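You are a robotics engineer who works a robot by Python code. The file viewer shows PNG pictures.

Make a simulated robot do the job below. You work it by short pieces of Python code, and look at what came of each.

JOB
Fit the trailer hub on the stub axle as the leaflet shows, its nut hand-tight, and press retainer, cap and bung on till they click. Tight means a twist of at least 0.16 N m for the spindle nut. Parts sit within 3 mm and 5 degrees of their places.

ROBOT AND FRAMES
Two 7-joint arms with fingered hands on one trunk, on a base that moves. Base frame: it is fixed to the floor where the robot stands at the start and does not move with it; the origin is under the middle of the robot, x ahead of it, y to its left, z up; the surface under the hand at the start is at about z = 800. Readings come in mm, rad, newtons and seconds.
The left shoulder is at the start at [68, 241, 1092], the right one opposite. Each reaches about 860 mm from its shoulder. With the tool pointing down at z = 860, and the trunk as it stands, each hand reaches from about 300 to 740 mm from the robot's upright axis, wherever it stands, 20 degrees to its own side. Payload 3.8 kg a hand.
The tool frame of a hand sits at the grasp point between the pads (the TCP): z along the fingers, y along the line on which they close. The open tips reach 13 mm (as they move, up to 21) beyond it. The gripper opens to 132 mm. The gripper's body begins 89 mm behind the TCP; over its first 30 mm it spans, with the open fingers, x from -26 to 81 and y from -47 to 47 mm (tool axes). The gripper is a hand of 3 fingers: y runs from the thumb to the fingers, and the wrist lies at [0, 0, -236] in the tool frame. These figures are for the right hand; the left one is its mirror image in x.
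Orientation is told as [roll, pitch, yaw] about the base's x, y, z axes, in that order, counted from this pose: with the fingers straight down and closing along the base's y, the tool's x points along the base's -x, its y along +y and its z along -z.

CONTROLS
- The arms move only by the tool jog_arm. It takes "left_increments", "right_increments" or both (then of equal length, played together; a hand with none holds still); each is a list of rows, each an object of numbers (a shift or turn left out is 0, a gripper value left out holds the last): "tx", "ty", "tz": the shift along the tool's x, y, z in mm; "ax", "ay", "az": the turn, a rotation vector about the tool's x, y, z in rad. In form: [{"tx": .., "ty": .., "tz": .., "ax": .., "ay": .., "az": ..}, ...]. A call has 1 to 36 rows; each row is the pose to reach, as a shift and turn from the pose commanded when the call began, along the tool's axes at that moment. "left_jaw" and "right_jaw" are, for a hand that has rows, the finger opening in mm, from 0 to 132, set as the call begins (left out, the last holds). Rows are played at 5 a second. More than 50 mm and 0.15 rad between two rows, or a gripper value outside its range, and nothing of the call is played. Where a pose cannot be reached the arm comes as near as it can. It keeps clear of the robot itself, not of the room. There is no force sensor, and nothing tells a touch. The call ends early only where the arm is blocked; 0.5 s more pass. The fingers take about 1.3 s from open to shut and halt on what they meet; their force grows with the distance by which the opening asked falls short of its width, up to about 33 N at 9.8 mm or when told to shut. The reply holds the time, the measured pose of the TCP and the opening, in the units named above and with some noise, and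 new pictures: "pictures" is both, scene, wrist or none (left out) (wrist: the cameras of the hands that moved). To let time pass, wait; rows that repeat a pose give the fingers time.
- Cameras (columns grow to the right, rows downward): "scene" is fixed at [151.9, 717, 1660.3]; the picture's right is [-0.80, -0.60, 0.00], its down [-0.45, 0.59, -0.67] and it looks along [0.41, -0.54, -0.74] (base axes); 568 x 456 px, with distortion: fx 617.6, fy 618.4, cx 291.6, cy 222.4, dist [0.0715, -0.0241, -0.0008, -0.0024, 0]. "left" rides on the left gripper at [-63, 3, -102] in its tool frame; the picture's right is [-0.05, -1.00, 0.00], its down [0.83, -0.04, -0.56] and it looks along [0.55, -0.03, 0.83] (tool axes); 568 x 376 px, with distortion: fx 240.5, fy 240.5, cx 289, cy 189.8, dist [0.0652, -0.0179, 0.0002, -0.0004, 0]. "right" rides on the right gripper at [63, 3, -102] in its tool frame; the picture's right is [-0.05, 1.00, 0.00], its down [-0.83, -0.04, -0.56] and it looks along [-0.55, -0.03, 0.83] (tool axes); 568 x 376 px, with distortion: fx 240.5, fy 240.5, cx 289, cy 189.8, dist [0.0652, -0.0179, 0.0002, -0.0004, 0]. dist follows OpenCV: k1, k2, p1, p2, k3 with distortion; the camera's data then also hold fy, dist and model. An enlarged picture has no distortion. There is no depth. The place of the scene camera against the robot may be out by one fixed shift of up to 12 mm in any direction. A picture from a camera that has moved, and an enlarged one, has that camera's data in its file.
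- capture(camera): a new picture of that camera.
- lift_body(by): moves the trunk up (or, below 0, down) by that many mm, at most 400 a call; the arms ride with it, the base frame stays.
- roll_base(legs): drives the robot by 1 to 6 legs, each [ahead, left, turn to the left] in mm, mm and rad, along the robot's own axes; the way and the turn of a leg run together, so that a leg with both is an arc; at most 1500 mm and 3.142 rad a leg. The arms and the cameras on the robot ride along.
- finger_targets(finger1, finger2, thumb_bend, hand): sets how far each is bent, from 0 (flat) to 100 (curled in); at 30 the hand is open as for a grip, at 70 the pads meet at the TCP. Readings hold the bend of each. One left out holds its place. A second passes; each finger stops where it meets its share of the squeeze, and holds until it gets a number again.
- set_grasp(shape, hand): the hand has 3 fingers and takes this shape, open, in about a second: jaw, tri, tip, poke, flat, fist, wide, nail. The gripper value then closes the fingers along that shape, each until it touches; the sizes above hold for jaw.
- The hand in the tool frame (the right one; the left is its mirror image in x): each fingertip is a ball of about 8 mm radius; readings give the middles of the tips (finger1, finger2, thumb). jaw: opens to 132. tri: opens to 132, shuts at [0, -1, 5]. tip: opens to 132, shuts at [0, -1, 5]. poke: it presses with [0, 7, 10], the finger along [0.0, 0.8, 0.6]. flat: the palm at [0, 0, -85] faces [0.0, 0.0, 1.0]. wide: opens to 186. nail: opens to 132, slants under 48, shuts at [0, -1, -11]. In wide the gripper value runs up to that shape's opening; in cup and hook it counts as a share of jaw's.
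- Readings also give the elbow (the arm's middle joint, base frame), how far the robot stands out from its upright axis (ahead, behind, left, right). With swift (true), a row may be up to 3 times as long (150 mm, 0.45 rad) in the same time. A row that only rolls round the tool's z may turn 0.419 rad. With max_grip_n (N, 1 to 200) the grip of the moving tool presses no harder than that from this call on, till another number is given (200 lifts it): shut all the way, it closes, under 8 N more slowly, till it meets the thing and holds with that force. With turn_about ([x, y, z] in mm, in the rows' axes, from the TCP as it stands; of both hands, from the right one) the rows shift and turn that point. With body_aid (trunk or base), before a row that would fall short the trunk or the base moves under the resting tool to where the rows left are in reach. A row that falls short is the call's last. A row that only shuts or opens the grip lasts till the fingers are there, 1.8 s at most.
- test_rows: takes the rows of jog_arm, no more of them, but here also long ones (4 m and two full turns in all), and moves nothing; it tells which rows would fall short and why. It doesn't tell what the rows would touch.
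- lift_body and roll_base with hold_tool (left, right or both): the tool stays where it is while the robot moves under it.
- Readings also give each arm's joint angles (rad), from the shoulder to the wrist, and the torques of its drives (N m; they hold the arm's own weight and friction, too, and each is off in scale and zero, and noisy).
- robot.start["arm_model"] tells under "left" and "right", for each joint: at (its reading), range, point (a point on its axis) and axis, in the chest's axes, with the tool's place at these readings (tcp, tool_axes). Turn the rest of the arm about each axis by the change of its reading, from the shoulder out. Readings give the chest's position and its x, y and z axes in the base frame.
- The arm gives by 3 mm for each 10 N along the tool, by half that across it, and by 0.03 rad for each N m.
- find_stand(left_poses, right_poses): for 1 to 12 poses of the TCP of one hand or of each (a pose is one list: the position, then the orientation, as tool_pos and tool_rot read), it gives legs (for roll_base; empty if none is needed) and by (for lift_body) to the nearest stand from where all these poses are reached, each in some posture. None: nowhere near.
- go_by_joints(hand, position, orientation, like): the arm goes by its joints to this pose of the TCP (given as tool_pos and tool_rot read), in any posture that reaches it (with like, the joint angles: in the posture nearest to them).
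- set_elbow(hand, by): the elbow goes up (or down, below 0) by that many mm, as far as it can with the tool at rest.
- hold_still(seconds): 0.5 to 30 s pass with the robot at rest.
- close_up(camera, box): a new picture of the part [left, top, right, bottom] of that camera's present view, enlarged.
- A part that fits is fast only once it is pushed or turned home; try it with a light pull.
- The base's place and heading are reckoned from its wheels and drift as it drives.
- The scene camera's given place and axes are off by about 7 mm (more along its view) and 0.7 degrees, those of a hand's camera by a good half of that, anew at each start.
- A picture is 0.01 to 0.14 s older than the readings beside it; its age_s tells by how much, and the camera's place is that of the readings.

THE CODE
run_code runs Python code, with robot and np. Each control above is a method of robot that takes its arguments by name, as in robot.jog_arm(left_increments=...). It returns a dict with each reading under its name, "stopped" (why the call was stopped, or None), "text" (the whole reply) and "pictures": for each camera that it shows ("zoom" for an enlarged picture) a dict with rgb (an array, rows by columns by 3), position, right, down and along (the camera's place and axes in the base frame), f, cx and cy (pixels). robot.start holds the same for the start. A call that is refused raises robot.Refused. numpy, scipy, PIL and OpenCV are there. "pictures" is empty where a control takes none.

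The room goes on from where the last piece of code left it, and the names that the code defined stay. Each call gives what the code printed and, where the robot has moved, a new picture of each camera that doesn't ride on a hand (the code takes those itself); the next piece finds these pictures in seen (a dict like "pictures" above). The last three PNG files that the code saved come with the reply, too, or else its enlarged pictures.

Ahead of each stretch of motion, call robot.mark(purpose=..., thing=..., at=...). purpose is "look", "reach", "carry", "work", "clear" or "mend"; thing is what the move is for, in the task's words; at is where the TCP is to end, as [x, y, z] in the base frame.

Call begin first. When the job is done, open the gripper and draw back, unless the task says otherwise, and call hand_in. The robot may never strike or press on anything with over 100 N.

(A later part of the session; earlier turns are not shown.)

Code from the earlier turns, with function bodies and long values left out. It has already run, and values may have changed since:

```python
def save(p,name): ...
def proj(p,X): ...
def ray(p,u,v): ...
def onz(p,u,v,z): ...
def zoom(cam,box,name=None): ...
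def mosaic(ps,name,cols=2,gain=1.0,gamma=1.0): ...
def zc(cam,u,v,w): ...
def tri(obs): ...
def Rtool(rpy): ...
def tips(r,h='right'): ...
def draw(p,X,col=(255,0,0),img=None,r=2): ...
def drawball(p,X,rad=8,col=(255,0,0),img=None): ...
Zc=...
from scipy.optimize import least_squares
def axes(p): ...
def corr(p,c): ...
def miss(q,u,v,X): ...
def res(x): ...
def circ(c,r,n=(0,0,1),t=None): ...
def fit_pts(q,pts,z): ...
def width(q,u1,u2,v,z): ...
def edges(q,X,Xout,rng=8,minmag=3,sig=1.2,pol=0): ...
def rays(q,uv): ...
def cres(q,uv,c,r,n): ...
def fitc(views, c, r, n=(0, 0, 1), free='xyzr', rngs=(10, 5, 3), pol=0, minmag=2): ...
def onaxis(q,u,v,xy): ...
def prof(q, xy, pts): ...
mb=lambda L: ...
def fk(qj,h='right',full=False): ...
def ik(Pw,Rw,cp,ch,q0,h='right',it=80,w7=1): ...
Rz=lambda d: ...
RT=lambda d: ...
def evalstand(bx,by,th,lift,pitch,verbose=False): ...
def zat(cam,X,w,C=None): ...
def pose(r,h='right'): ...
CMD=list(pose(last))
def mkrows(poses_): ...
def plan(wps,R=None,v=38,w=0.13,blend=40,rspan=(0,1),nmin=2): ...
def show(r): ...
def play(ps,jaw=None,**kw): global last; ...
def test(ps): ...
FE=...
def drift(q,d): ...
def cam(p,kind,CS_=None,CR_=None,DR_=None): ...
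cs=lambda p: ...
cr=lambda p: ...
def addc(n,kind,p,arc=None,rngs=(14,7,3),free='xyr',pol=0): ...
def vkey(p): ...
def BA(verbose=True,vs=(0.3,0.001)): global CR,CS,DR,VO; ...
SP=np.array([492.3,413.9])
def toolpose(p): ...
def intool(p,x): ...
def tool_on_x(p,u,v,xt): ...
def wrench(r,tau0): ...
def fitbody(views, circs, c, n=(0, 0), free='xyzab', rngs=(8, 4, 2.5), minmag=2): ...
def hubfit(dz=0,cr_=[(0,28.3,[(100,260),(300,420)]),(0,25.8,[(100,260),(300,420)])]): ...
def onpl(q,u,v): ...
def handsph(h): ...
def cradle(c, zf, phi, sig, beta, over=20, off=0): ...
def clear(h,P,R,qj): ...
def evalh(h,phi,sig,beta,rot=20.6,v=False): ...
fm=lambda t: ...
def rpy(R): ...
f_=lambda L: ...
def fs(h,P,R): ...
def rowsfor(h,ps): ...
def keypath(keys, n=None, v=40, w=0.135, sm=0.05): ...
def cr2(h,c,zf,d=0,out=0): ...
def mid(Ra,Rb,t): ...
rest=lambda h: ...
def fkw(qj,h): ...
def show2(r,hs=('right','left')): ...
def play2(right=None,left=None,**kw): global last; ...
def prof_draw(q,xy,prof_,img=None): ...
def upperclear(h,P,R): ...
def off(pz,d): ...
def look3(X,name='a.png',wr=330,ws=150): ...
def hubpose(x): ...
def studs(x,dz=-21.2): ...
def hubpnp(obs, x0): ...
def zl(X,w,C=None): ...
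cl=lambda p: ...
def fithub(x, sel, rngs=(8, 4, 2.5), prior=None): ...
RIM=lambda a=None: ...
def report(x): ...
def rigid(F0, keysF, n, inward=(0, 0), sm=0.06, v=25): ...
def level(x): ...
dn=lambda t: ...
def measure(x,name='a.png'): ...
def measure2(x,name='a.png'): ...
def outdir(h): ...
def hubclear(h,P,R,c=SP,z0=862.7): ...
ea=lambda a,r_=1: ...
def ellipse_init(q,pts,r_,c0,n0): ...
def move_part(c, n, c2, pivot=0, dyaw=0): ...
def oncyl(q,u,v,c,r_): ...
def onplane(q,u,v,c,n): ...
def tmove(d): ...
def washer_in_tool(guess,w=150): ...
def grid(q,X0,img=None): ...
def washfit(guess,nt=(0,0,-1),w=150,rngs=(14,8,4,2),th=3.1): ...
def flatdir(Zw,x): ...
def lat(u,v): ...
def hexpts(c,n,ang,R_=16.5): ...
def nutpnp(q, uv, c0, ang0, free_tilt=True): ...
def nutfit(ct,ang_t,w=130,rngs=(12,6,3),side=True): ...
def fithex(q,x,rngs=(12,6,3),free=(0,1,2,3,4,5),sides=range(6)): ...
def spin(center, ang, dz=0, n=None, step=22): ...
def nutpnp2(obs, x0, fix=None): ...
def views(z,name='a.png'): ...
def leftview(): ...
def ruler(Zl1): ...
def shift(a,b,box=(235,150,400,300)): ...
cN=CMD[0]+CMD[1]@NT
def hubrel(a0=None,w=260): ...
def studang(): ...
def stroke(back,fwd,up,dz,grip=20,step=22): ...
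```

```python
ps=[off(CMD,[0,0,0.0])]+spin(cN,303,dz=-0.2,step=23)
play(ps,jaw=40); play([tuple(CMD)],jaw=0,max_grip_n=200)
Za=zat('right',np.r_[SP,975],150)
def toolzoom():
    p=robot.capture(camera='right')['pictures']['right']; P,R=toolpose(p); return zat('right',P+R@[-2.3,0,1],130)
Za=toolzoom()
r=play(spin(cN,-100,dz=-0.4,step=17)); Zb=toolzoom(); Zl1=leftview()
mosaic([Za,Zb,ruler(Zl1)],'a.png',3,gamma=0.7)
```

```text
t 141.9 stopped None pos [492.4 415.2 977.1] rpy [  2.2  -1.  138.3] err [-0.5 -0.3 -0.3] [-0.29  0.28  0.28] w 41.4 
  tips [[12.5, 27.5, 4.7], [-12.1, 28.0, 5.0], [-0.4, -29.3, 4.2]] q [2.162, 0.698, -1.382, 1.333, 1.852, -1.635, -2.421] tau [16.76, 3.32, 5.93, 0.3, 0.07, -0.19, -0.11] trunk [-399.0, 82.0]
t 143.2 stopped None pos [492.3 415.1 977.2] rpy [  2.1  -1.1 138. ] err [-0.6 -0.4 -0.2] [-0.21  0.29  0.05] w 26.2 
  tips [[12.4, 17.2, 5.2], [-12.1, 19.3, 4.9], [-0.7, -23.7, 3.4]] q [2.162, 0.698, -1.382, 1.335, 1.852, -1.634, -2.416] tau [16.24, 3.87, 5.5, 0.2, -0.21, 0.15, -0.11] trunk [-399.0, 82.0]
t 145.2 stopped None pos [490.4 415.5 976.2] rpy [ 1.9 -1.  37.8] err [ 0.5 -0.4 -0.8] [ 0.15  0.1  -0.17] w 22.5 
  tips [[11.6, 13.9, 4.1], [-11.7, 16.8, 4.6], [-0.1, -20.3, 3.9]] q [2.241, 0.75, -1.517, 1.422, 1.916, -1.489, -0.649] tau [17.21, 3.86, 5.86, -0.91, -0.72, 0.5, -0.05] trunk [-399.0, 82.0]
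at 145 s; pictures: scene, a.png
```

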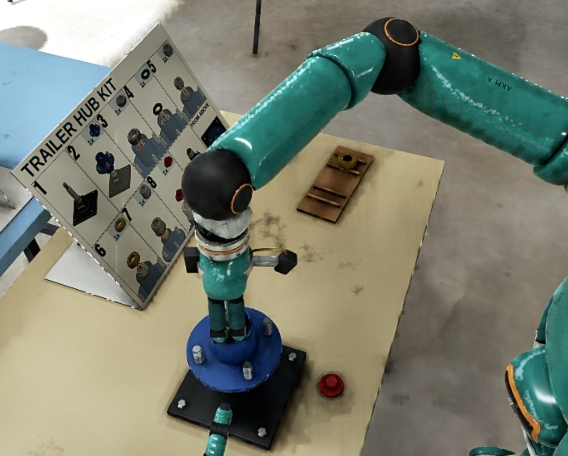

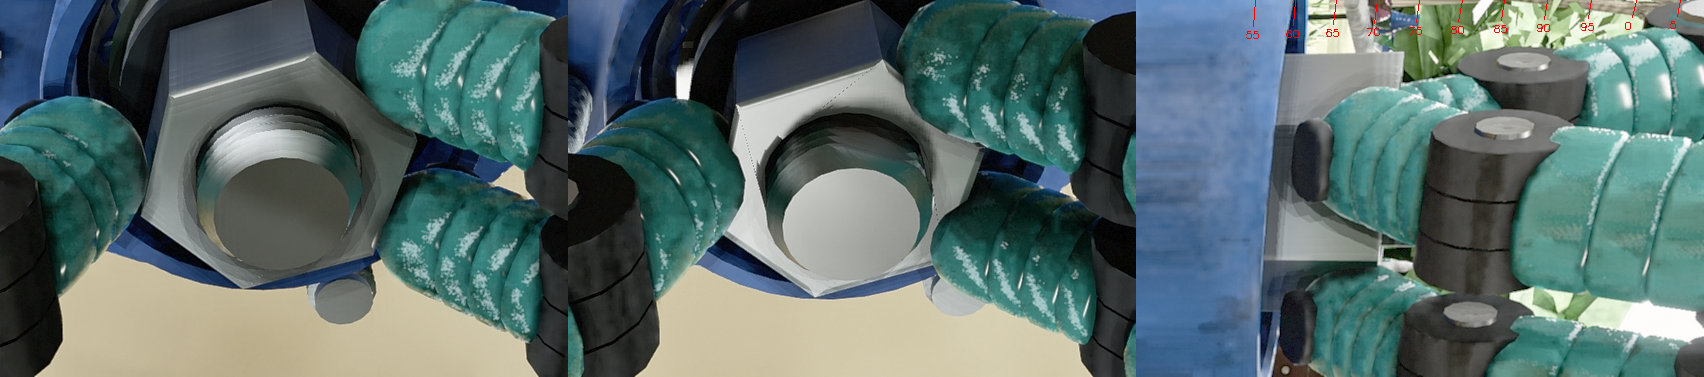

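```python
def nutheight(Z,corners,bott=(),tipguess=None):
    q=cr(Z); P,R=toolpose(Z); yaw=np.degrees(np.arctan2(-R[1,0],-R[0,0]))
    c0=np.mean([onz(q,u,v,982.0) for u,v in tipguess],0)
    xt,e,im,_=fitc([(q,None)],c0,7.45,(0,0,1),'xyz',rngs=(10,6,3,2))
    H0=proj(q,hexpts(xt[:3]-[0,0,8],(0,0,1),yaw-14,16.25)); idx=[int(np.argmin(np.linalg.norm(H0-np.array(p),axis=1))) for p in corners]
    f=lambda x:np.concatenate([miss(q,u,v,hexpts(np.r_[x[2]+xt[0],x[3]+xt[1],xt[2]-x[0]],(0,0,1),x[1],16.25)[k]) for (u,v),k in zip(corners,idx)]+[x[2:]*3])
    s=least_squares(f,[8,yaw-14,0,0]); print('tip above nut',s.x[0].round(2),'ang in tool',(s.x[1]-yaw).round(1),'world',(s.x[1]%60).round(1),'res',np.abs(s.fun).max().round(2),'TCP rel tip',(P-xt[:3]).round(1),'tipfit',e); return im[0]
I=[nutheight(Za,[(315,53),(418,141),(249,289),(139,215),(171,98)],tipguess=[(214,210),(348,210),(281,158),(281,268)]),
nutheight(Zb,[(883-568,60),(981-568,146),(817-568,297),(737-568,105)],tipguess=[(783-568,220),(918-568,220),(850-568,168),(850-568,277)])]
mosaic(I+[zl(np.r_[SP,968]+ea(200,8),50)],'a.png',3)
```

```text
tip above nut 7.12 ang in tool -16.0 world 1.9 res 0.55 TCP rel tip [ 0.9 -1.9 -5. ] tipfit 0.019
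tip above nut 8.1 ang in tool -15.0 world 22.7 res 0.58 TCP rel tip [-1.6 -0.2 -8.3] tipfit 0.073
at 145 s; pictures: a.png
```

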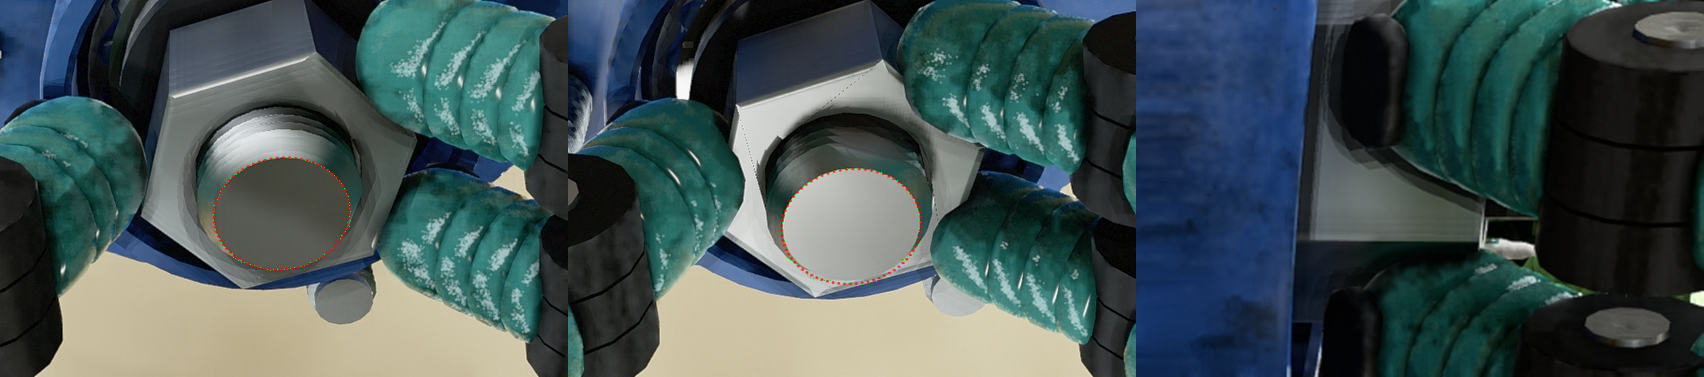

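```python
r=play(spin(cN,-40,dz=-1.6,step=12)); Zc2=toolzoom(); Zl1=leftview()
mosaic([Zb,Zc2,ruler(Zl1)],'a.png',3,gamma=0.7); print(studang())
```

```text
t 146.5 stopped None pos [488.8 415.7 976.4] rpy [ 1.9 -1.  -1.7] err [-0.8 -1.5  1. ] [ 0.18 -0.02  0.3 ] w 22.5 
  tips [[12.0, 13.1, 3.4], [-11.7, 16.8, 4.6], [-0.1, -20.3, 3.9]] q [2.309, 0.747, -1.613, 1.438, 1.96, -1.433, 0.042] tau [15.45, 3.21, 5.0, -0.26, -0.19, 0.29, -0.02] trunk [-399.0, 82.0]
[(61.7, 0.031), (62.2, 0.095), (62.2, 0.088)]
at 146 s; pictures: scene, a.png
```

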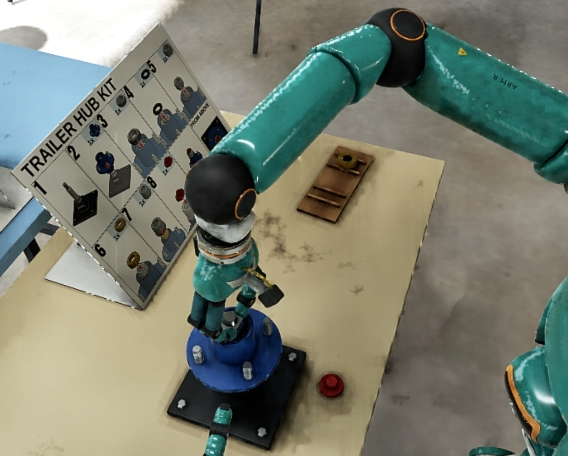

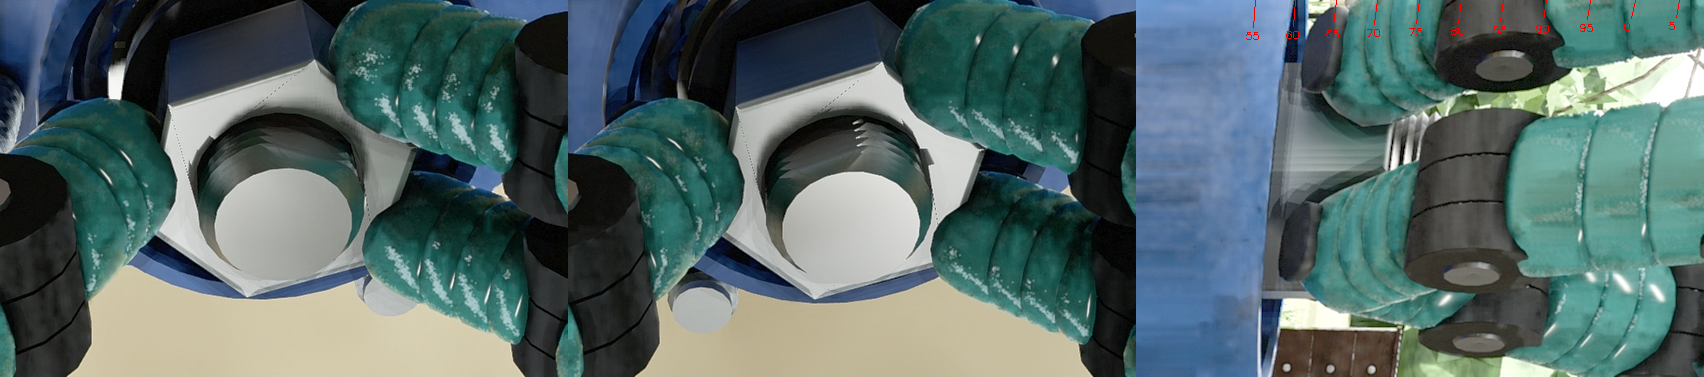

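```python
def lag(Za,Zb):
    # shift of the hexagon's top corner and left corner in the hand picture
    return shift(Za,Zb,(270,35,325,95)),shift(Za,Zb,(155,75,215,125)),shift(Za,Zb,(235,185,335,285))
ims=[]
for i in range(3):
    r=play(spin(cN,-45,dz=-0.1,step=14)); Zd=toolzoom(); lg=lag(Zc2,Zd); print(lg); ims.append(Zd)
    if abs(r['right_joint torques'][6]+0.06)>0.16 or abs(lg[0][0]-lg[2][0])>8 or lg[0][2]<0.8: break
mosaic([Zc2]+ims+[ruler(leftview())],'a.png',3,gamma=0.7)
```

```text
t 147.9 stopped None pos [490.1 417.9 976.2] rpy [  1.8  -0.9 -47. ] err [-0.3 -0.6  0.9] [ 0.08  0.06 -0.02] w 22.5 
  tips [[12.0, 13.1, 3.4], [-11.7, 16.8, 4.6], [-0.1, -20.3, 3.9]] q [2.368, 0.721, -1.7, 1.417, 2.011, -1.405, 0.81] tau [15.31, 3.14, 4.94, -1.19, -0.71, 0.29, -0.11] trunk [-399.0, 82.0]
((-94, -34, 0.94), (-1, -61, 0.94), (-30, -56, 0.38))
at 148 s; pictures: scene, a.png
```

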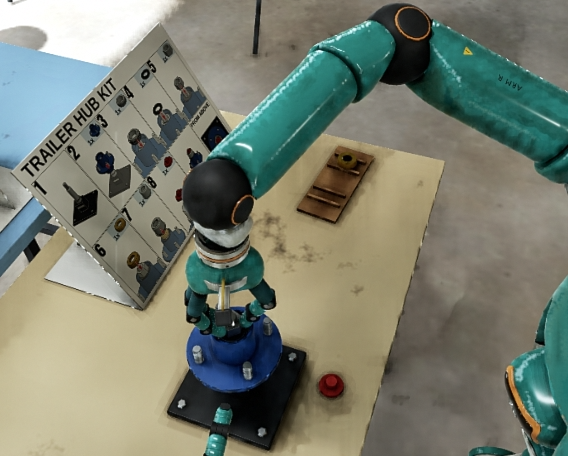

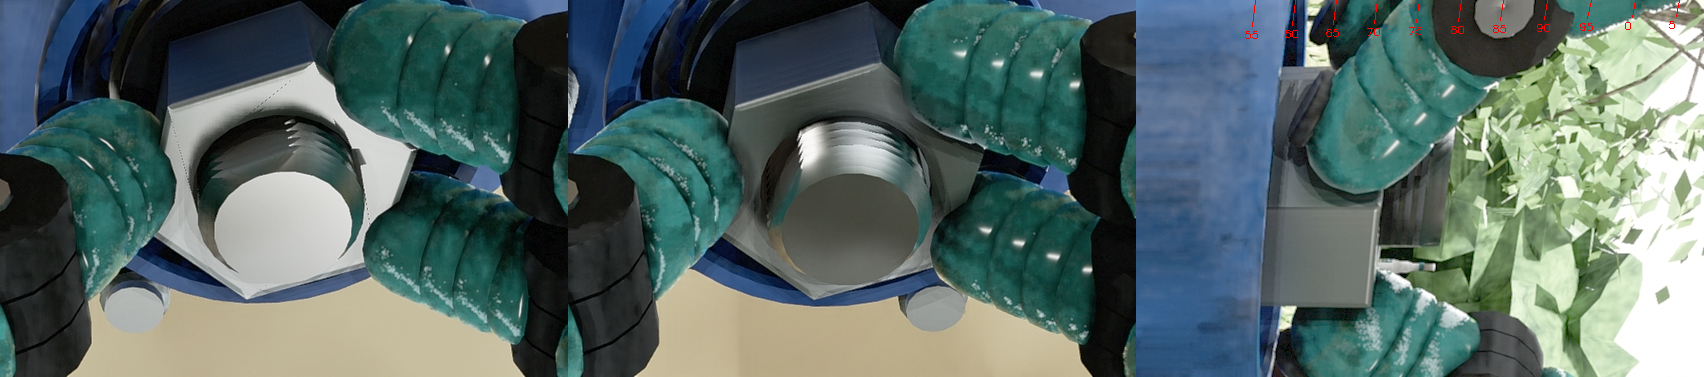

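```python
ims=[Zd]
for i in range(2):
    r=play(spin(cN,-52,dz=-0.15,step=15)); Zd=toolzoom(); ims.append(Zd)
    if abs(r['right_joint torques'][6]+0.06)>0.15: break
mosaic(ims+[ruler(leftview())],'a.png',2,gamma=0.7)
```

```text
t 149.3 stopped None pos [492.3 418.6 975.3] rpy [  2.1  -1.  -99.2] err [ 0.3 -0.2  0.2] [-0.01 -0.3  -0.16] w 22.4 
  tips [[12.0, 13.1, 3.4], [-11.7, 17.0, 3.9], [-0.1, -20.3, 3.9]] q [2.44, 0.679, -1.827, 1.375, 2.11, -1.368, 1.667] tau [14.93, 2.3, 4.35, -1.38, 0.21, 0.14, -0.06] trunk [-399.0, 82.0]
t 150.6 stopped None pos [493.8 417.5 975.4] rpy [   2.1   -0.7 -150.8] err [ 0.5 -0.2  0.4] [-0.18 -0.41  0.22] w 22.1 
  tips [[11.8, 11.6, 3.7], [-12.1, 17.6, 5.1], [-0.1, -20.3, 3.9]] q [2.524, 0.644, -1.97, 1.33, 2.257, -1.328, 2.48] tau [14.83, 3.29, 3.93, -0.46, 0.9, -0.28, 0.31] trunk [-399.0, 82.0]
at 151 s; pictures: scene, a.png
```

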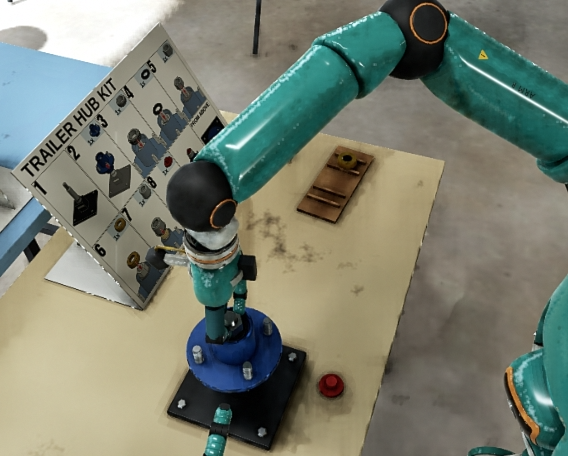

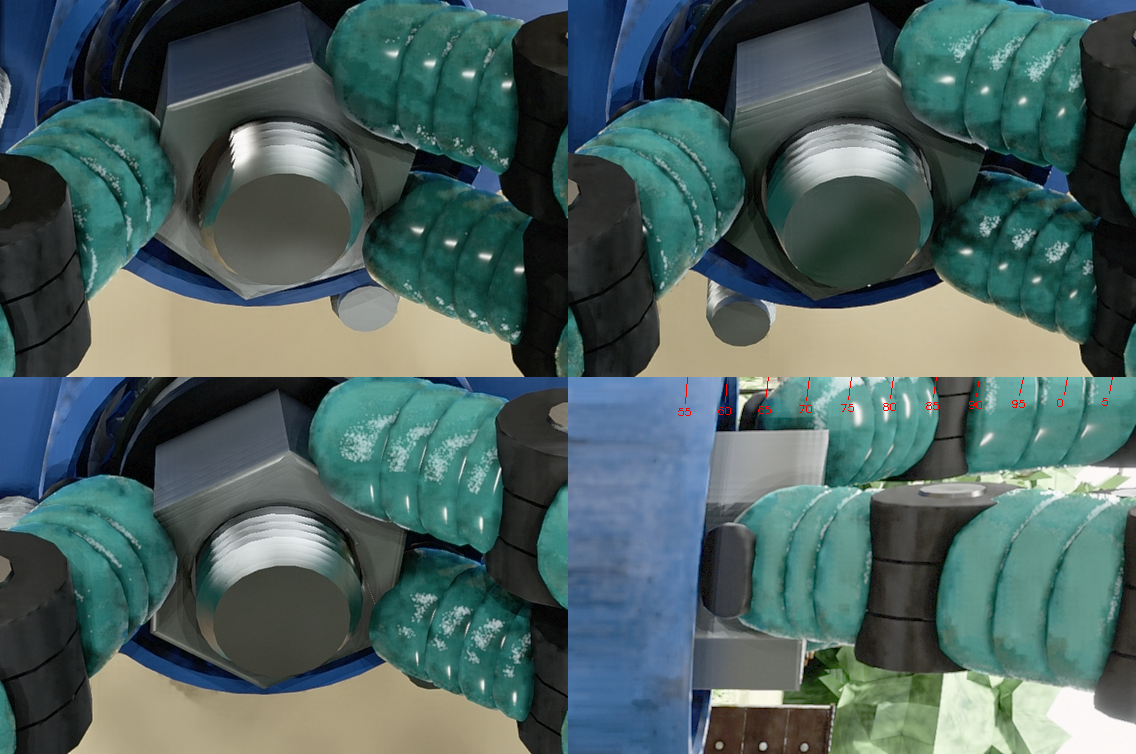

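```python
Zl0=leftview()
r=play(spin(cN,-8,dz=0.3,n=3)); Ze=toolzoom(); Zl1=leftview()
mosaic([Zd,Ze,Zl0,Zl1],'a.png',2,gamma=0.7); print(studang())
```

```text
t 151.5 stopped None pos [495.6 418.3 975. ] rpy [   2.    -0.9 -158.3] err [ 2.2  0.8 -0.3] [-0.18 -0.18  0.77] w 22.2 
  tips [[11.8, 8.8, 4.0], [-12.2, 19.2, 4.5], [-0.1, -20.3, 3.9]] q [2.527, 0.632, -2.002, 1.319, 2.288, -1.312, 2.588] tau [14.05, 2.65, 4.58, -0.2, 1.67, -0.72, 0.51] trunk [-399.0, 82.0]
[(61.7, 0.028), (62.3, 0.081), (62.2, 0.099)]
at 152 s; pictures: scene, a.png
```

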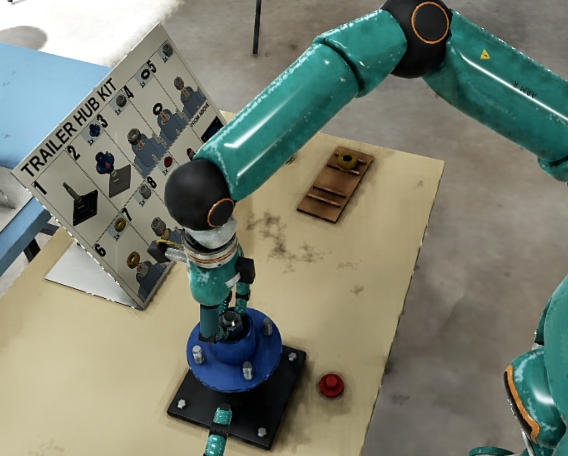

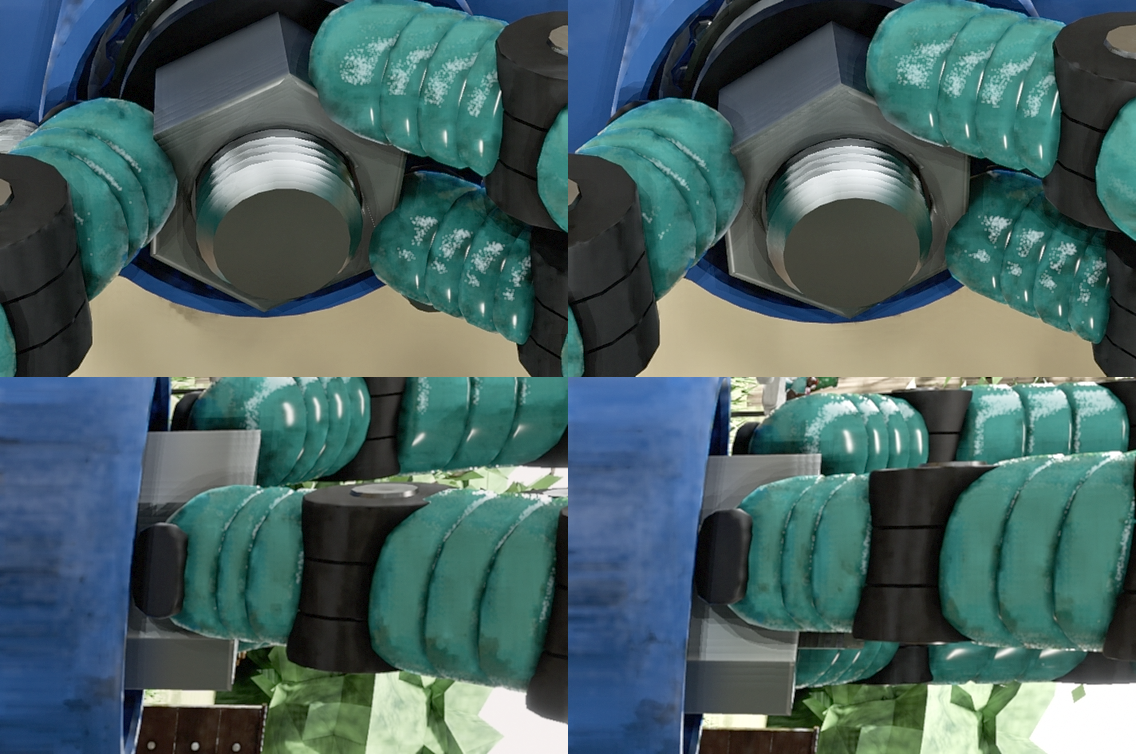

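```python
robot.mark(purpose='clear',thing='spindle nut',at=[float(v) for v in CMD[0]+[0,0,40]])
r=play([off(CMD,[0,0,1.0])],jaw=54)
Zl_nut=leftview()
robot.mark(purpose='reach',thing='retainer',at=[622.5,-77.5,828])
Rr=RT(-79); hov=np.array([622.6,-77.6,880.])
K=[tuple(CMD),off(CMD,[0,0,40]),(np.array([540,270,1005.]),RT(-130)),(hov+[-6,25,50],RT(-84)),(hov,Rr)]
ps=keypath(K,v=45,w=0.14,sm=0.035); print(len(ps),[p[0].round() for p in ps[:5]]); test(ps+[(hov-[0,0,55],Rr)])
r=play(ps)
Zq=zat('right',FE['ret']['c'],85); Zs1=zat('scene',np.r_[SP,972],45); mosaic([Zq,Zs1,ruler(leftview()),Zl_nut],'a.png',2,gamma=0.7)
```

```text
t 152.2 stopped None pos [495.2 417.3 976.1] rpy [   1.9   -0.9 -158.9] err [ 1.8 -0.2 -0.2] [-0.08 -0.14  0.08] w 27.7 
  tips [[11.6, 12.2, 4.4], [-11.8, 20.9, 5.3], [0.1, -23.3, 2.7]] q [2.529, 0.635, -2.004, 1.325, 2.29, -1.311, 2.599] tau [15.7, 3.5, 4.64, -0.55, 1.28, -0.37, 0.03] trunk [-399.0, 82.0]
16 [array([494., 416., 992.]), array([ 498.,  404., 1011.]), array([ 509.,  370., 1013.]), array([ 521.,  332., 1010.]), array([ 533.,  293., 1007.])]
every row is in reach
right fingertips at the last pose, as now bent (base frame): [[648.0, -62.0, 821.0], [655.0, -85.0, 821.0], [591.0, -85.0, 822.0]]
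t 156.2 stopped None pos [622.2 -78.2 882.2] rpy [  0.   -0.2 -79. ] err [-0.4 -0.6  2.2] [-0.22 -0.04 -0.01] w 55.0 
  tips [[12.3, 35.6, 4.7], [-11.4, 35.0, 4.9], [-0.4, -36.5, 3.8]] q [2.276, 1.852, -2.11, 1.665, 1.829, -1.283, 0.419] tau [6.74, -2.06, 5.4, -0.06, -0.19, -0.02, -0.13] trunk [-399.0, 82.0]
at 156 s; pictures: scene, a.png
```

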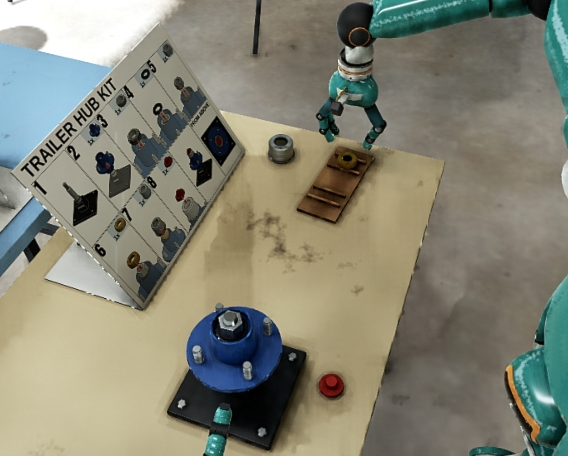

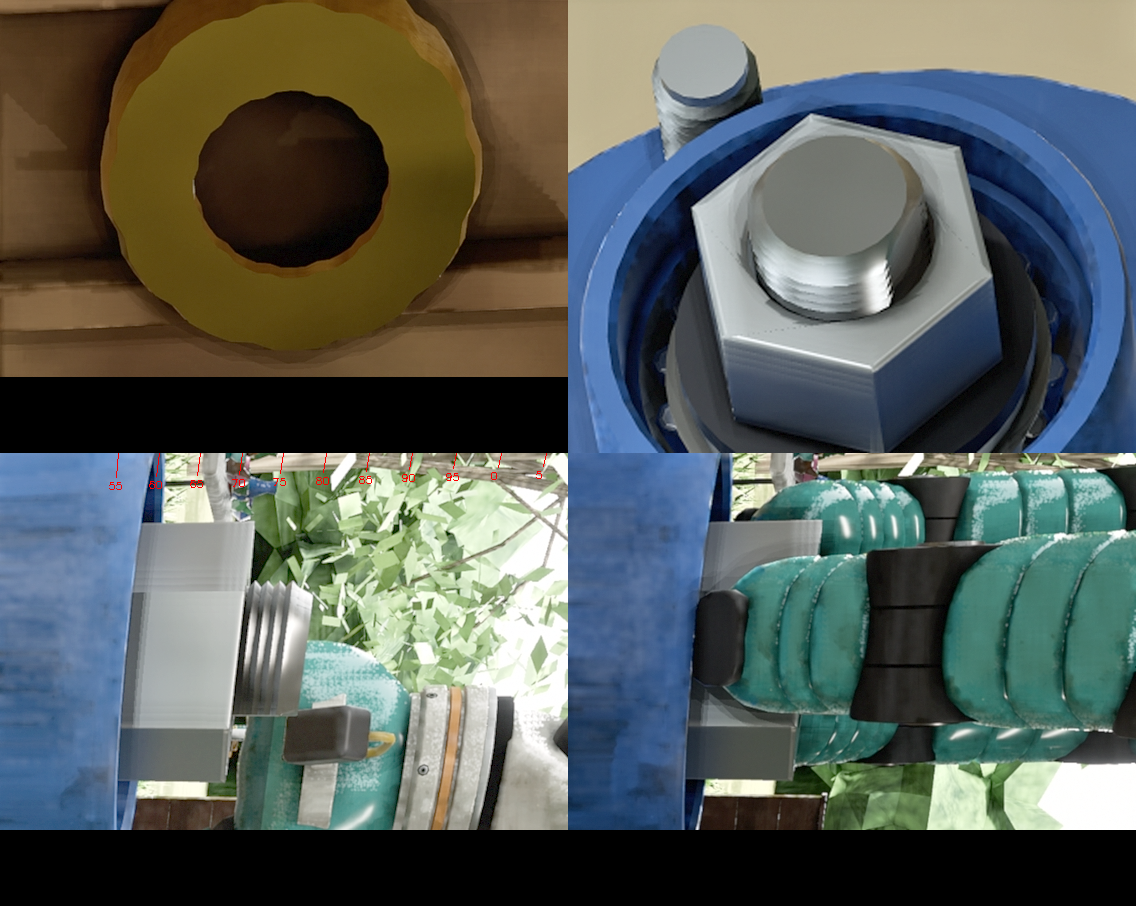

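```python
qs=cs(Zs1); X=np.array([onz(qs,u-568,v,973.8) for u,v in [(812,115),(961,147),(991,277),(873,369),(726,337),(692,211)]]); c=X.mean(0)
NUTA=np.mean(np.degrees(np.arctan2(X[:,1]-c[1],X[:,0]-c[0]))%60); print('nut',c,NUTA,np.linalg.norm(X-c,axis=1))
def lobes(q,c,r_,n=(0,0,1),arc=(0,360),rng=7):
    t=np.radians(np.arange(arc[0],arc[1],1.5)); e=edges(q,circ(c,r_,n,t),circ(c,r_+.5,n,t),rng,0.8); n=np.array(n,float)/np.linalg.norm(n)
    Y=np.array([onplane(q,u,v,np.array(c),n) for u,v in e])-c; th=np.arctan2(Y[:,1],Y[:,0]); rr=np.linalg.norm(Y,axis=1); o=[]
    for k in (10,12,14,16,18):
        A=np.c_[np.ones_like(th),np.cos(th),np.sin(th),np.cos(k*th),np.sin(k*th)]; s=least_squares(lambda x:A@x-rr,[r_,0,0,0,0],loss='cauchy',f_scale=0.1).x
        o.append((k,round(float(np.hypot(s[3],s[4])),3),round(float(np.degrees(np.arctan2(s[4],s[3]))/k%(360/k)),1),round(float(s[0]),2)))
    return o
q=cr(Zq); xq,e,ims,_=fitc([(q,[(-170,10)])],FE['ret']['c']+[0.5,-0.3,0],18.3,(0,0,1),'xyr',rngs=(14,8,5)); print(xq,e,toolpose(Zq)[0])
print(lobes(q,xq[:3],xq[3],arc=(-170,10))); print(lobes(q,xq[:3],9.8,arc=(10,190)))
xb,e,i2,_=fitc([(q,[(-130,-30)])],xq[:3]-[0,0,2],9.8,(0,0,1),'z',rngs=(8,5)); print('hole lower edge',xb)
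xb,e,i3,_=fitc([(cs(Zc[8]),[(70,190)])],FE['ret']['c']-[0,0,12],18.4,(0,0,1),'z',rngs=(10,5)); print('bottom',xb,FE['ret']['c'])
mosaic(ims+i2+i3,'a.png',3)
```

```text
nut [492.233 414.001 973.8  ] 21.960331588189522 [16.271 16.464 16.223 15.904 16.054 16.381]
[622.929 -76.915 828.349  18.68    0.      0.   ] 0.124 [622.04  -78.625 879.614]
[(10, 0.051, 2.5, 18.68), (12, 0.22, 10.4, 18.65), (14, 0.052, 10.9, 18.62), (16, 0.039, 9.6, 18.7), (18, 0.029, 14.4, 18.71)]
[(10, 0.026, 29.9, 9.68), (12, 0.072, 10.3, 9.65), (14, 0.041, 10.8, 9.65), (16, 0.006, 11.6, 9.66), (18, 0.001, 3.1, 9.67)]
hole lower edge [622.929 -76.915 827.      9.8     0.      0.   ]
bottom [622.299 -77.609 815.817  18.4     0.      0.   ] [622.299 -77.609 828.349]
at 156 s; pictures: a.png
```

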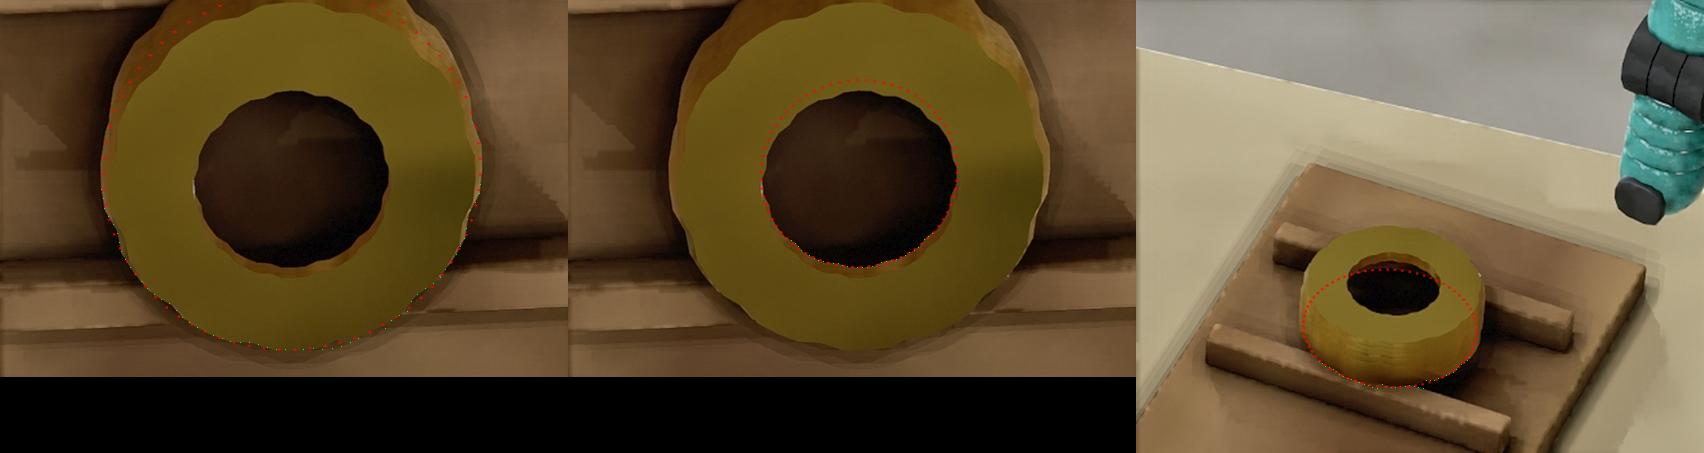

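```python
P,R=toolpose(Zq); Rr=RT(11); tgt=CMD[0]+(np.array([622.6,-77.3,828.3])-[622.1,-78.4,880.6])+Rr@[0,-0.7,0]+[0,0,-0.7]; print(tgt)
K=[tuple(CMD),(tgt+[0,0,20],Rr),(tgt,Rr)]
r=play(keypath(K,v=14,w=0.145,sm=0.05))
def retfit(ct,w=150,rngs=(14,8,4,2.5),free='xyzab',nt=(0,0,-1)):
    p=robot.capture(camera='right')['pictures']['right']; P,R=toolpose(p); c=P+R@np.array(ct,float); Z=zat('right',c,w); a0=np.degrees(np.arctan2(-R[1,0],-R[0,0])); n=R@np.array(nt,float); n/=n[2]
    x,e,im=fitbody([cr(Z)],[[(0,18.45,[(a0-55,a0+55)]),(0,9.7,[(a0+100,a0+260)]),(-1.5,9.7,[(a0-60,a0+60)]),(0,18.3,[(a0+130,a0+230)])]],c,n[:2],free=free,rngs=rngs,minmag=0.8)
    print(x,e,intool(Z,np.r_[x[:3],0,x[3:]]),P); return x,Z,im[0]
x,Z,im=retfit([0,0.7,-0.7],free='xyz'); mosaic([im,zat('scene',x[:3],45)],'a.png',2,gamma=0.8)
```

```text
[623.234 -77.187 827.   ]
t 159.5 stopped None pos [623.1 -78.4 826.4] rpy [-0.1  0.1 11. ] err [-0.1 -1.2 -0.6] [-0.07  0.05  0.  ] w 55.0 
  tips [[12.3, 35.6, 4.7], [-11.4, 35.0, 4.9], [-0.4, -36.5, 3.8]] q [2.101, 1.789, -2.107, 1.649, 1.843, -1.107, -1.155] tau [5.94, -0.66, 5.51, -0.3, 0.05, -0.01, -0.05] trunk [-399.0, 82.0]
[623.298 -77.213 826.726   0.002   0.001] 0.103 (array([-1.28, -0.44, -0.24]), array([-0.,  0.])) [621.958 -77.027 826.493]
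at 160 s; pictures: scene, a.png
```

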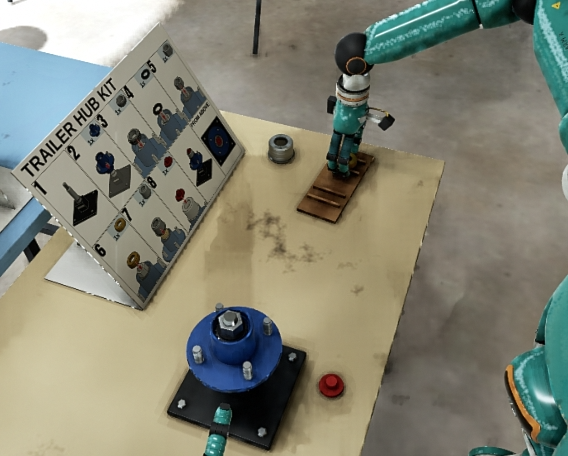

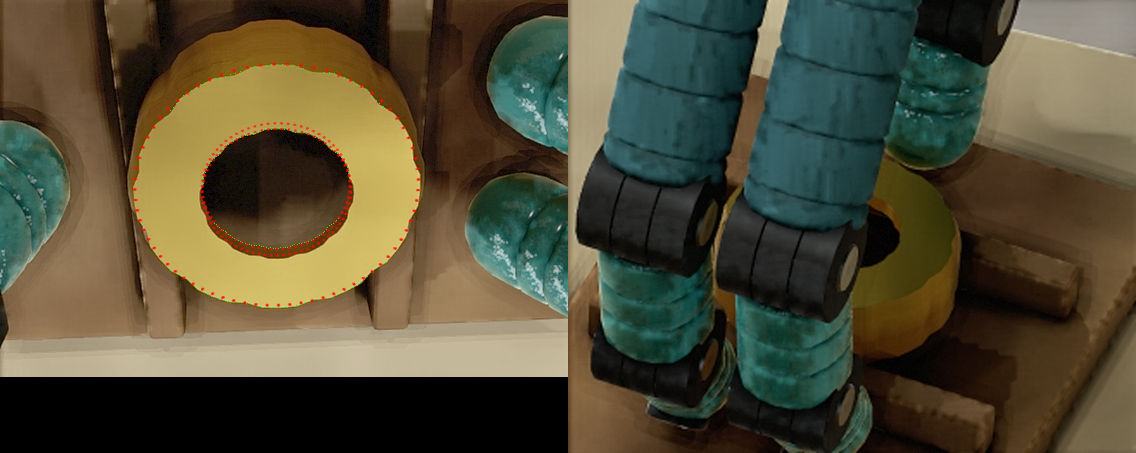

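```python
r=play([tuple(CMD)],jaw=0,max_grip_n=14)
robot.mark(purpose='carry',thing='retainer',at=[492.3,413.9,976])
r=play(plan([CMD[0]+[0,2,40]],v=16))
x,Z,im=retfit([-0.8,0.5,-0.5]); P,R=toolpose(Z); n=np.r_[x[3:],1]; n/=np.linalg.norm(n)
print(lobes(cr(Z),x[:3],18.45,n,arc=(-45,65)),lobes(cr(Z),x[:3],9.7,n,arc=(110,270)))
RTt=R.T@(x[:3]-P); RNt=R.T@n
mosaic([im,zat('scene',x[:3],45)],'a.png',2,gamma=0.8)
```

```text
t 161.0 stopped None pos [623.2 -78.1 826.8] rpy [-0.1 -0.1 11. ] err [-0.  -0.9 -0.2] [-0.05 -0.07  0.  ] w 33.3 
  tips [[11.4, 24.7, 5.3], [-11.6, 24.4, 4.9], [0.1, -23.6, 3.9]] q [2.103, 1.789, -2.105, 1.649, 1.843, -1.107, -1.154] tau [5.95, 0.26, 4.96, -0.3, -0.12, -0.04, -0.18] trunk [-399.0, 82.0]
t 162.3 stopped None pos [623.  -76.2 867.4] rpy [-0.1 -0.1 11. ] err [-0.2 -1.   0.4] [-0.05 -0.07  0.  ] w 32.5 
  tips [[11.7, 23.6, 4.8], [-12.0, 24.3, 5.3], [0.1, -23.6, 3.9]] q [2.161, 1.833, -2.035, 1.662, 1.833, -1.239, -1.147] tau [5.94, -0.39, 5.52, -0.28, -0.01, -0.11, -0.13] trunk [-399.0, 82.0]
[623.262 -72.543 869.374   0.028   0.027] 0.072 (array([-0.81,  1.47, -1.29]), array([-1.96,  1.14])) [622.75  -74.146 868.079]
[(10, 0.081, 11.2, 18.27), (12, 0.225, 11.0, 18.27), (14, 0.17, 10.8, 17.9), (16, 0.046, 0.5, 17.96), (18, 0.026, 0.9, 18.03)] [(10, 0.031, 12.0, 9.79), (12, 0.114, 11.1, 9.83), (14, 0.015, 23.1, 9.79), (16, 0.004, 8.7, 9.79), (18, 0.008, 12.5, 9.79)]
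at 162 s; pictures: scene, a.png
```

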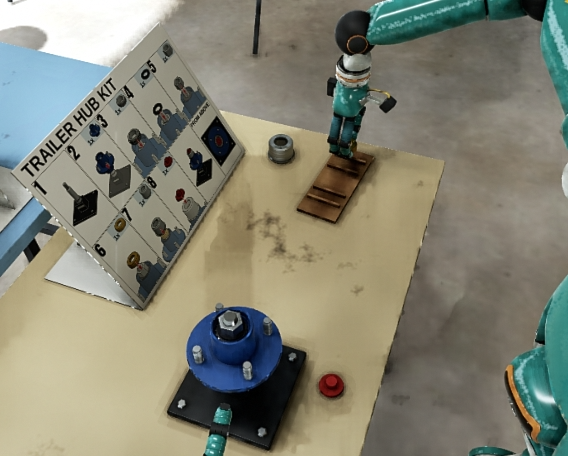

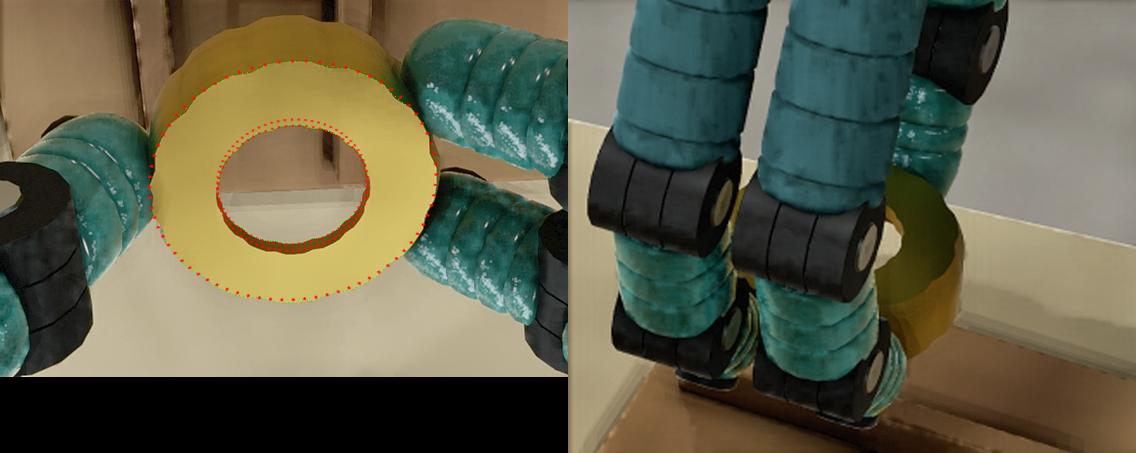

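```python
Rg=RT(-70.4); Pg=np.r_[SP+[-0.3,1.8],1004]-Rg@RTt
K=[tuple(CMD),(np.array([605,-30,940.]),RT(0)),(np.array([520,300,1022.]),RT(-58)),(Pg+[0,0,12],Rg),(Pg,Rg)]
ps=keypath(K,v=45,w=0.14,sm=0.035); print(len(ps),[p[0].round() for p in ps[-6:]])
r=play(ps)
x,Z,im=retfit(RTt,nt=RNt)
def hubrel(w=260,z=958):
    Zh_=zat('right',np.r_[SP,z],w); P,R=toolpose(Zh_); a0=np.degrees(np.arctan2(-R[1,0],-R[0,0])); best=None
    for dx in (-1.5,0,1.5):
      for dy in (-1.5,0,1.5):
        try: xh,e,i3=fitbody([cr(Zh_)],[[(0,28.3,[(a0+125,a0+235)]),(0,25.8,[(a0+125,a0+235)]),(-49.5,64.6,[(a0+100,a0+135),(a0+225,a0+260)])]],np.r_[SP+[-1.7+dx,1+dy],961],free='xyz',rngs=(5,3,2))
        except Exception: continue
        sc=e+0.02*abs(xh[2]-961)
        if best is None or sc<best[0]: best=(sc,xh,e,i3[0])
    return best[1],best[2],best[3],Zh_,P,R
xh,e,ih,Zh_,P,R=hubrel(200,962); print('hub',xh,e,'rel',x[:3]-xh[:3])
Zl1=zl(np.r_[SP,985]+ea(200,3),85); Zs1=zat('scene',np.r_[SP,990],55)
mosaic([im,ih,Zs1,ruler(Zl1)],'a.png',2,gamma=0.85)
```

```text
15 [array([ 530.,  262., 1012.]), array([ 519.,  302., 1020.]), array([ 509.,  344., 1019.]), array([ 498.,  385., 1016.]), array([ 492.,  408., 1009.]), array([ 490.,  416., 1003.])]
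t 165.9 stopped None pos [ 490.8  414.9 1001.2] rpy [ -0.2   0.  -70.4] err [ 0.5 -1.1 -1.5] [-0.06  0.16 -0.02] w 32.4 
  tips [[11.7, 23.6, 4.8], [-12.0, 24.3, 5.3], [0.1, -23.6, 3.9]] q [2.491, 0.703, -1.857, 1.358, 2.199, -1.377, 1.112] tau [15.51, 3.75, 5.04, -1.67, -0.13, 0.0, -0.09] trunk [-399.0, 82.0]
[ 492.045  413.378 1001.791    0.037   -0.025] 0.073 (array([-1.03,  1.54, -1.44]), array([-1.99,  1.29])) [ 490.242  413.826 1000.356]
hub [490.26  414.874 961.276   0.      0.   ] 0.028 rel [ 1.785 -1.496 40.516]
at 166 s; pictures: scene, a.png
```

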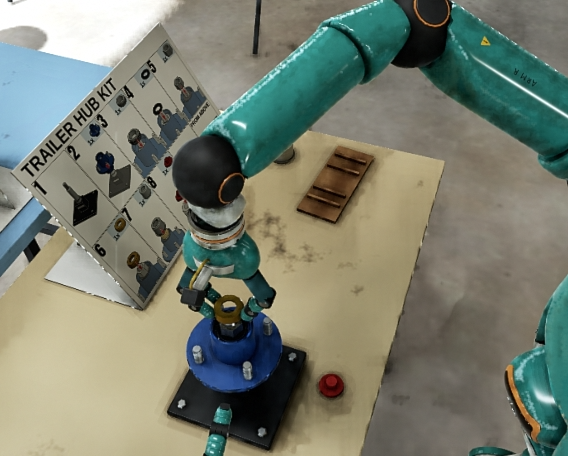

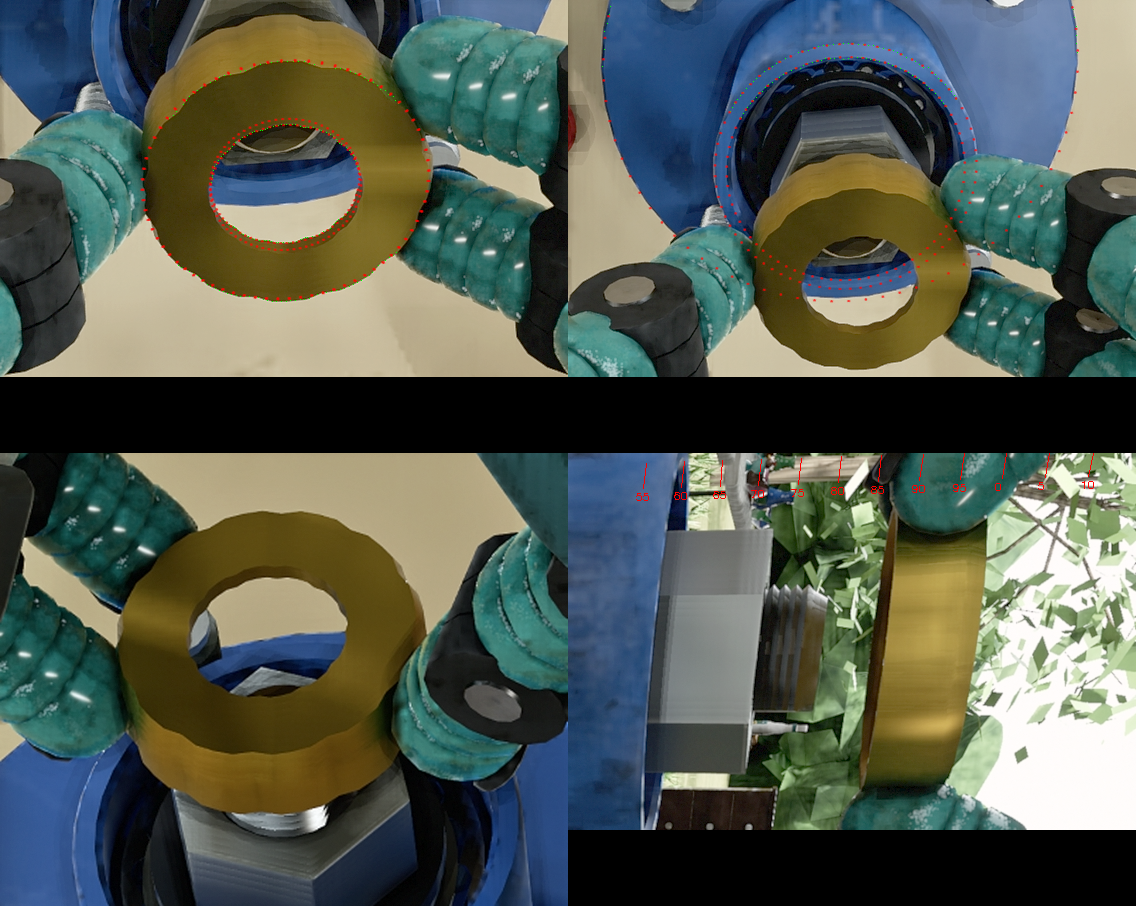

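```python
xs,e,i1=fitbody([cs(Zs1)],[[(0,18.45,[(-95,5)]),(0,9.7,[(60,210)]),(-1.5,9.7,[(-100,20)]),(0,18.3,[(90,190)])]],np.r_[SP+[1.8,-1.5],1001.2],x[3:],free='xyab',rngs=(10,5,3),minmag=0.8); print('scene',xs,e,xs[:2]-SP)
xj,e,i2=fitbody([cs(Zs1),dict(cr(Z),position=cr(Z)['position']+np.r_[SP,960.7]-xh[:3])],[[(0,18.45,[(-95,5)]),(0,9.7,[(60,210)]),(0,18.3,[(90,190)])],[(0,18.45,[(-125,-15)]),(0,9.7,[(30,190)]),(0,18.3,[(60,160)])]],xs[:3],xs[3:],rngs=(6,3),minmag=0.8); print('joint',xj,e,xj[:2]-SP)
mosaic(i1+i2,'a.png',3)
```

```text
scene [ 494.158  412.291 1001.2      0.038   -0.016] 0.077 [ 1.858 -1.609]
joint [ 494.091  412.452 1001.525    0.028   -0.018] 0.092 [ 1.791 -1.448]
at 166 s; pictures: a.png
```

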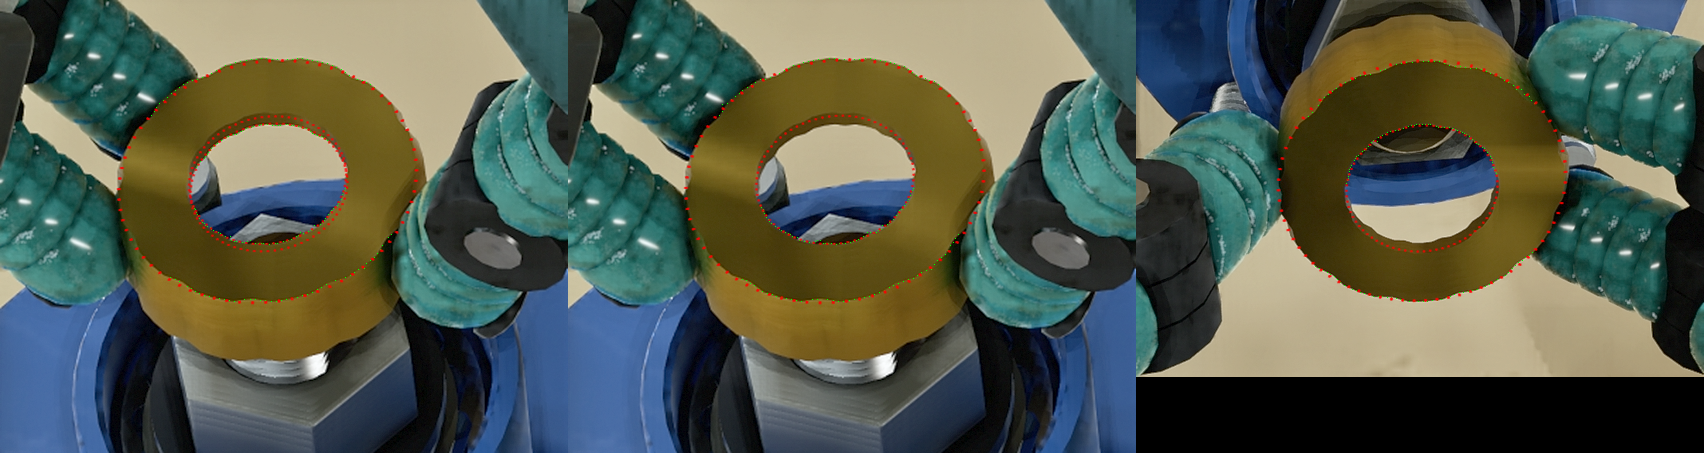

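```python
ctop=CMD[0]+CMD[1]@np.array([-1.0,1.5,-1.4])
k1=move_part(ctop,[0.033,-0.02,1],ctop+[-1.7,1.45,-7])
ps=[k1,off(k1,[0,0,-5]),off(k1,[0,0,-8.5]),off(k1,[0,0,-11.5]),off(k1,[0,0,-14.5])]
r=play(ps)
def check(z=975,name='a.png'):
    Zl1=zl(np.r_[SP,z]+ea(200,3),85); Zs1=zat('scene',np.r_[SP,z],55); Zr_=zat('right',np.r_[SP,z],170); mosaic([Zr_,Zs1,ruler(Zl1)],name,3,gamma=0.8); return Zr_,Zs1,Zl1
VV=check()
```

```text
t 167.1 stopped None pos [489.5 417.3 980.1] rpy [  1.3  -1.6 -70.4] err [ 0.8 -0.1 -1. ] [0.08 0.11 0.  ] w 32.4 
  tips [[11.7, 23.6, 4.8], [-12.0, 24.3, 5.3], [0.1, -23.6, 3.9]] q [2.503, 0.679, -1.904, 1.393, 2.18, -1.328, 1.143] tau [16.05, 3.12, 4.64, -1.43, -0.14, 0.01, -0.12] trunk [-399.0, 82.0]
at 167 s; pictures: scene, a.png
```

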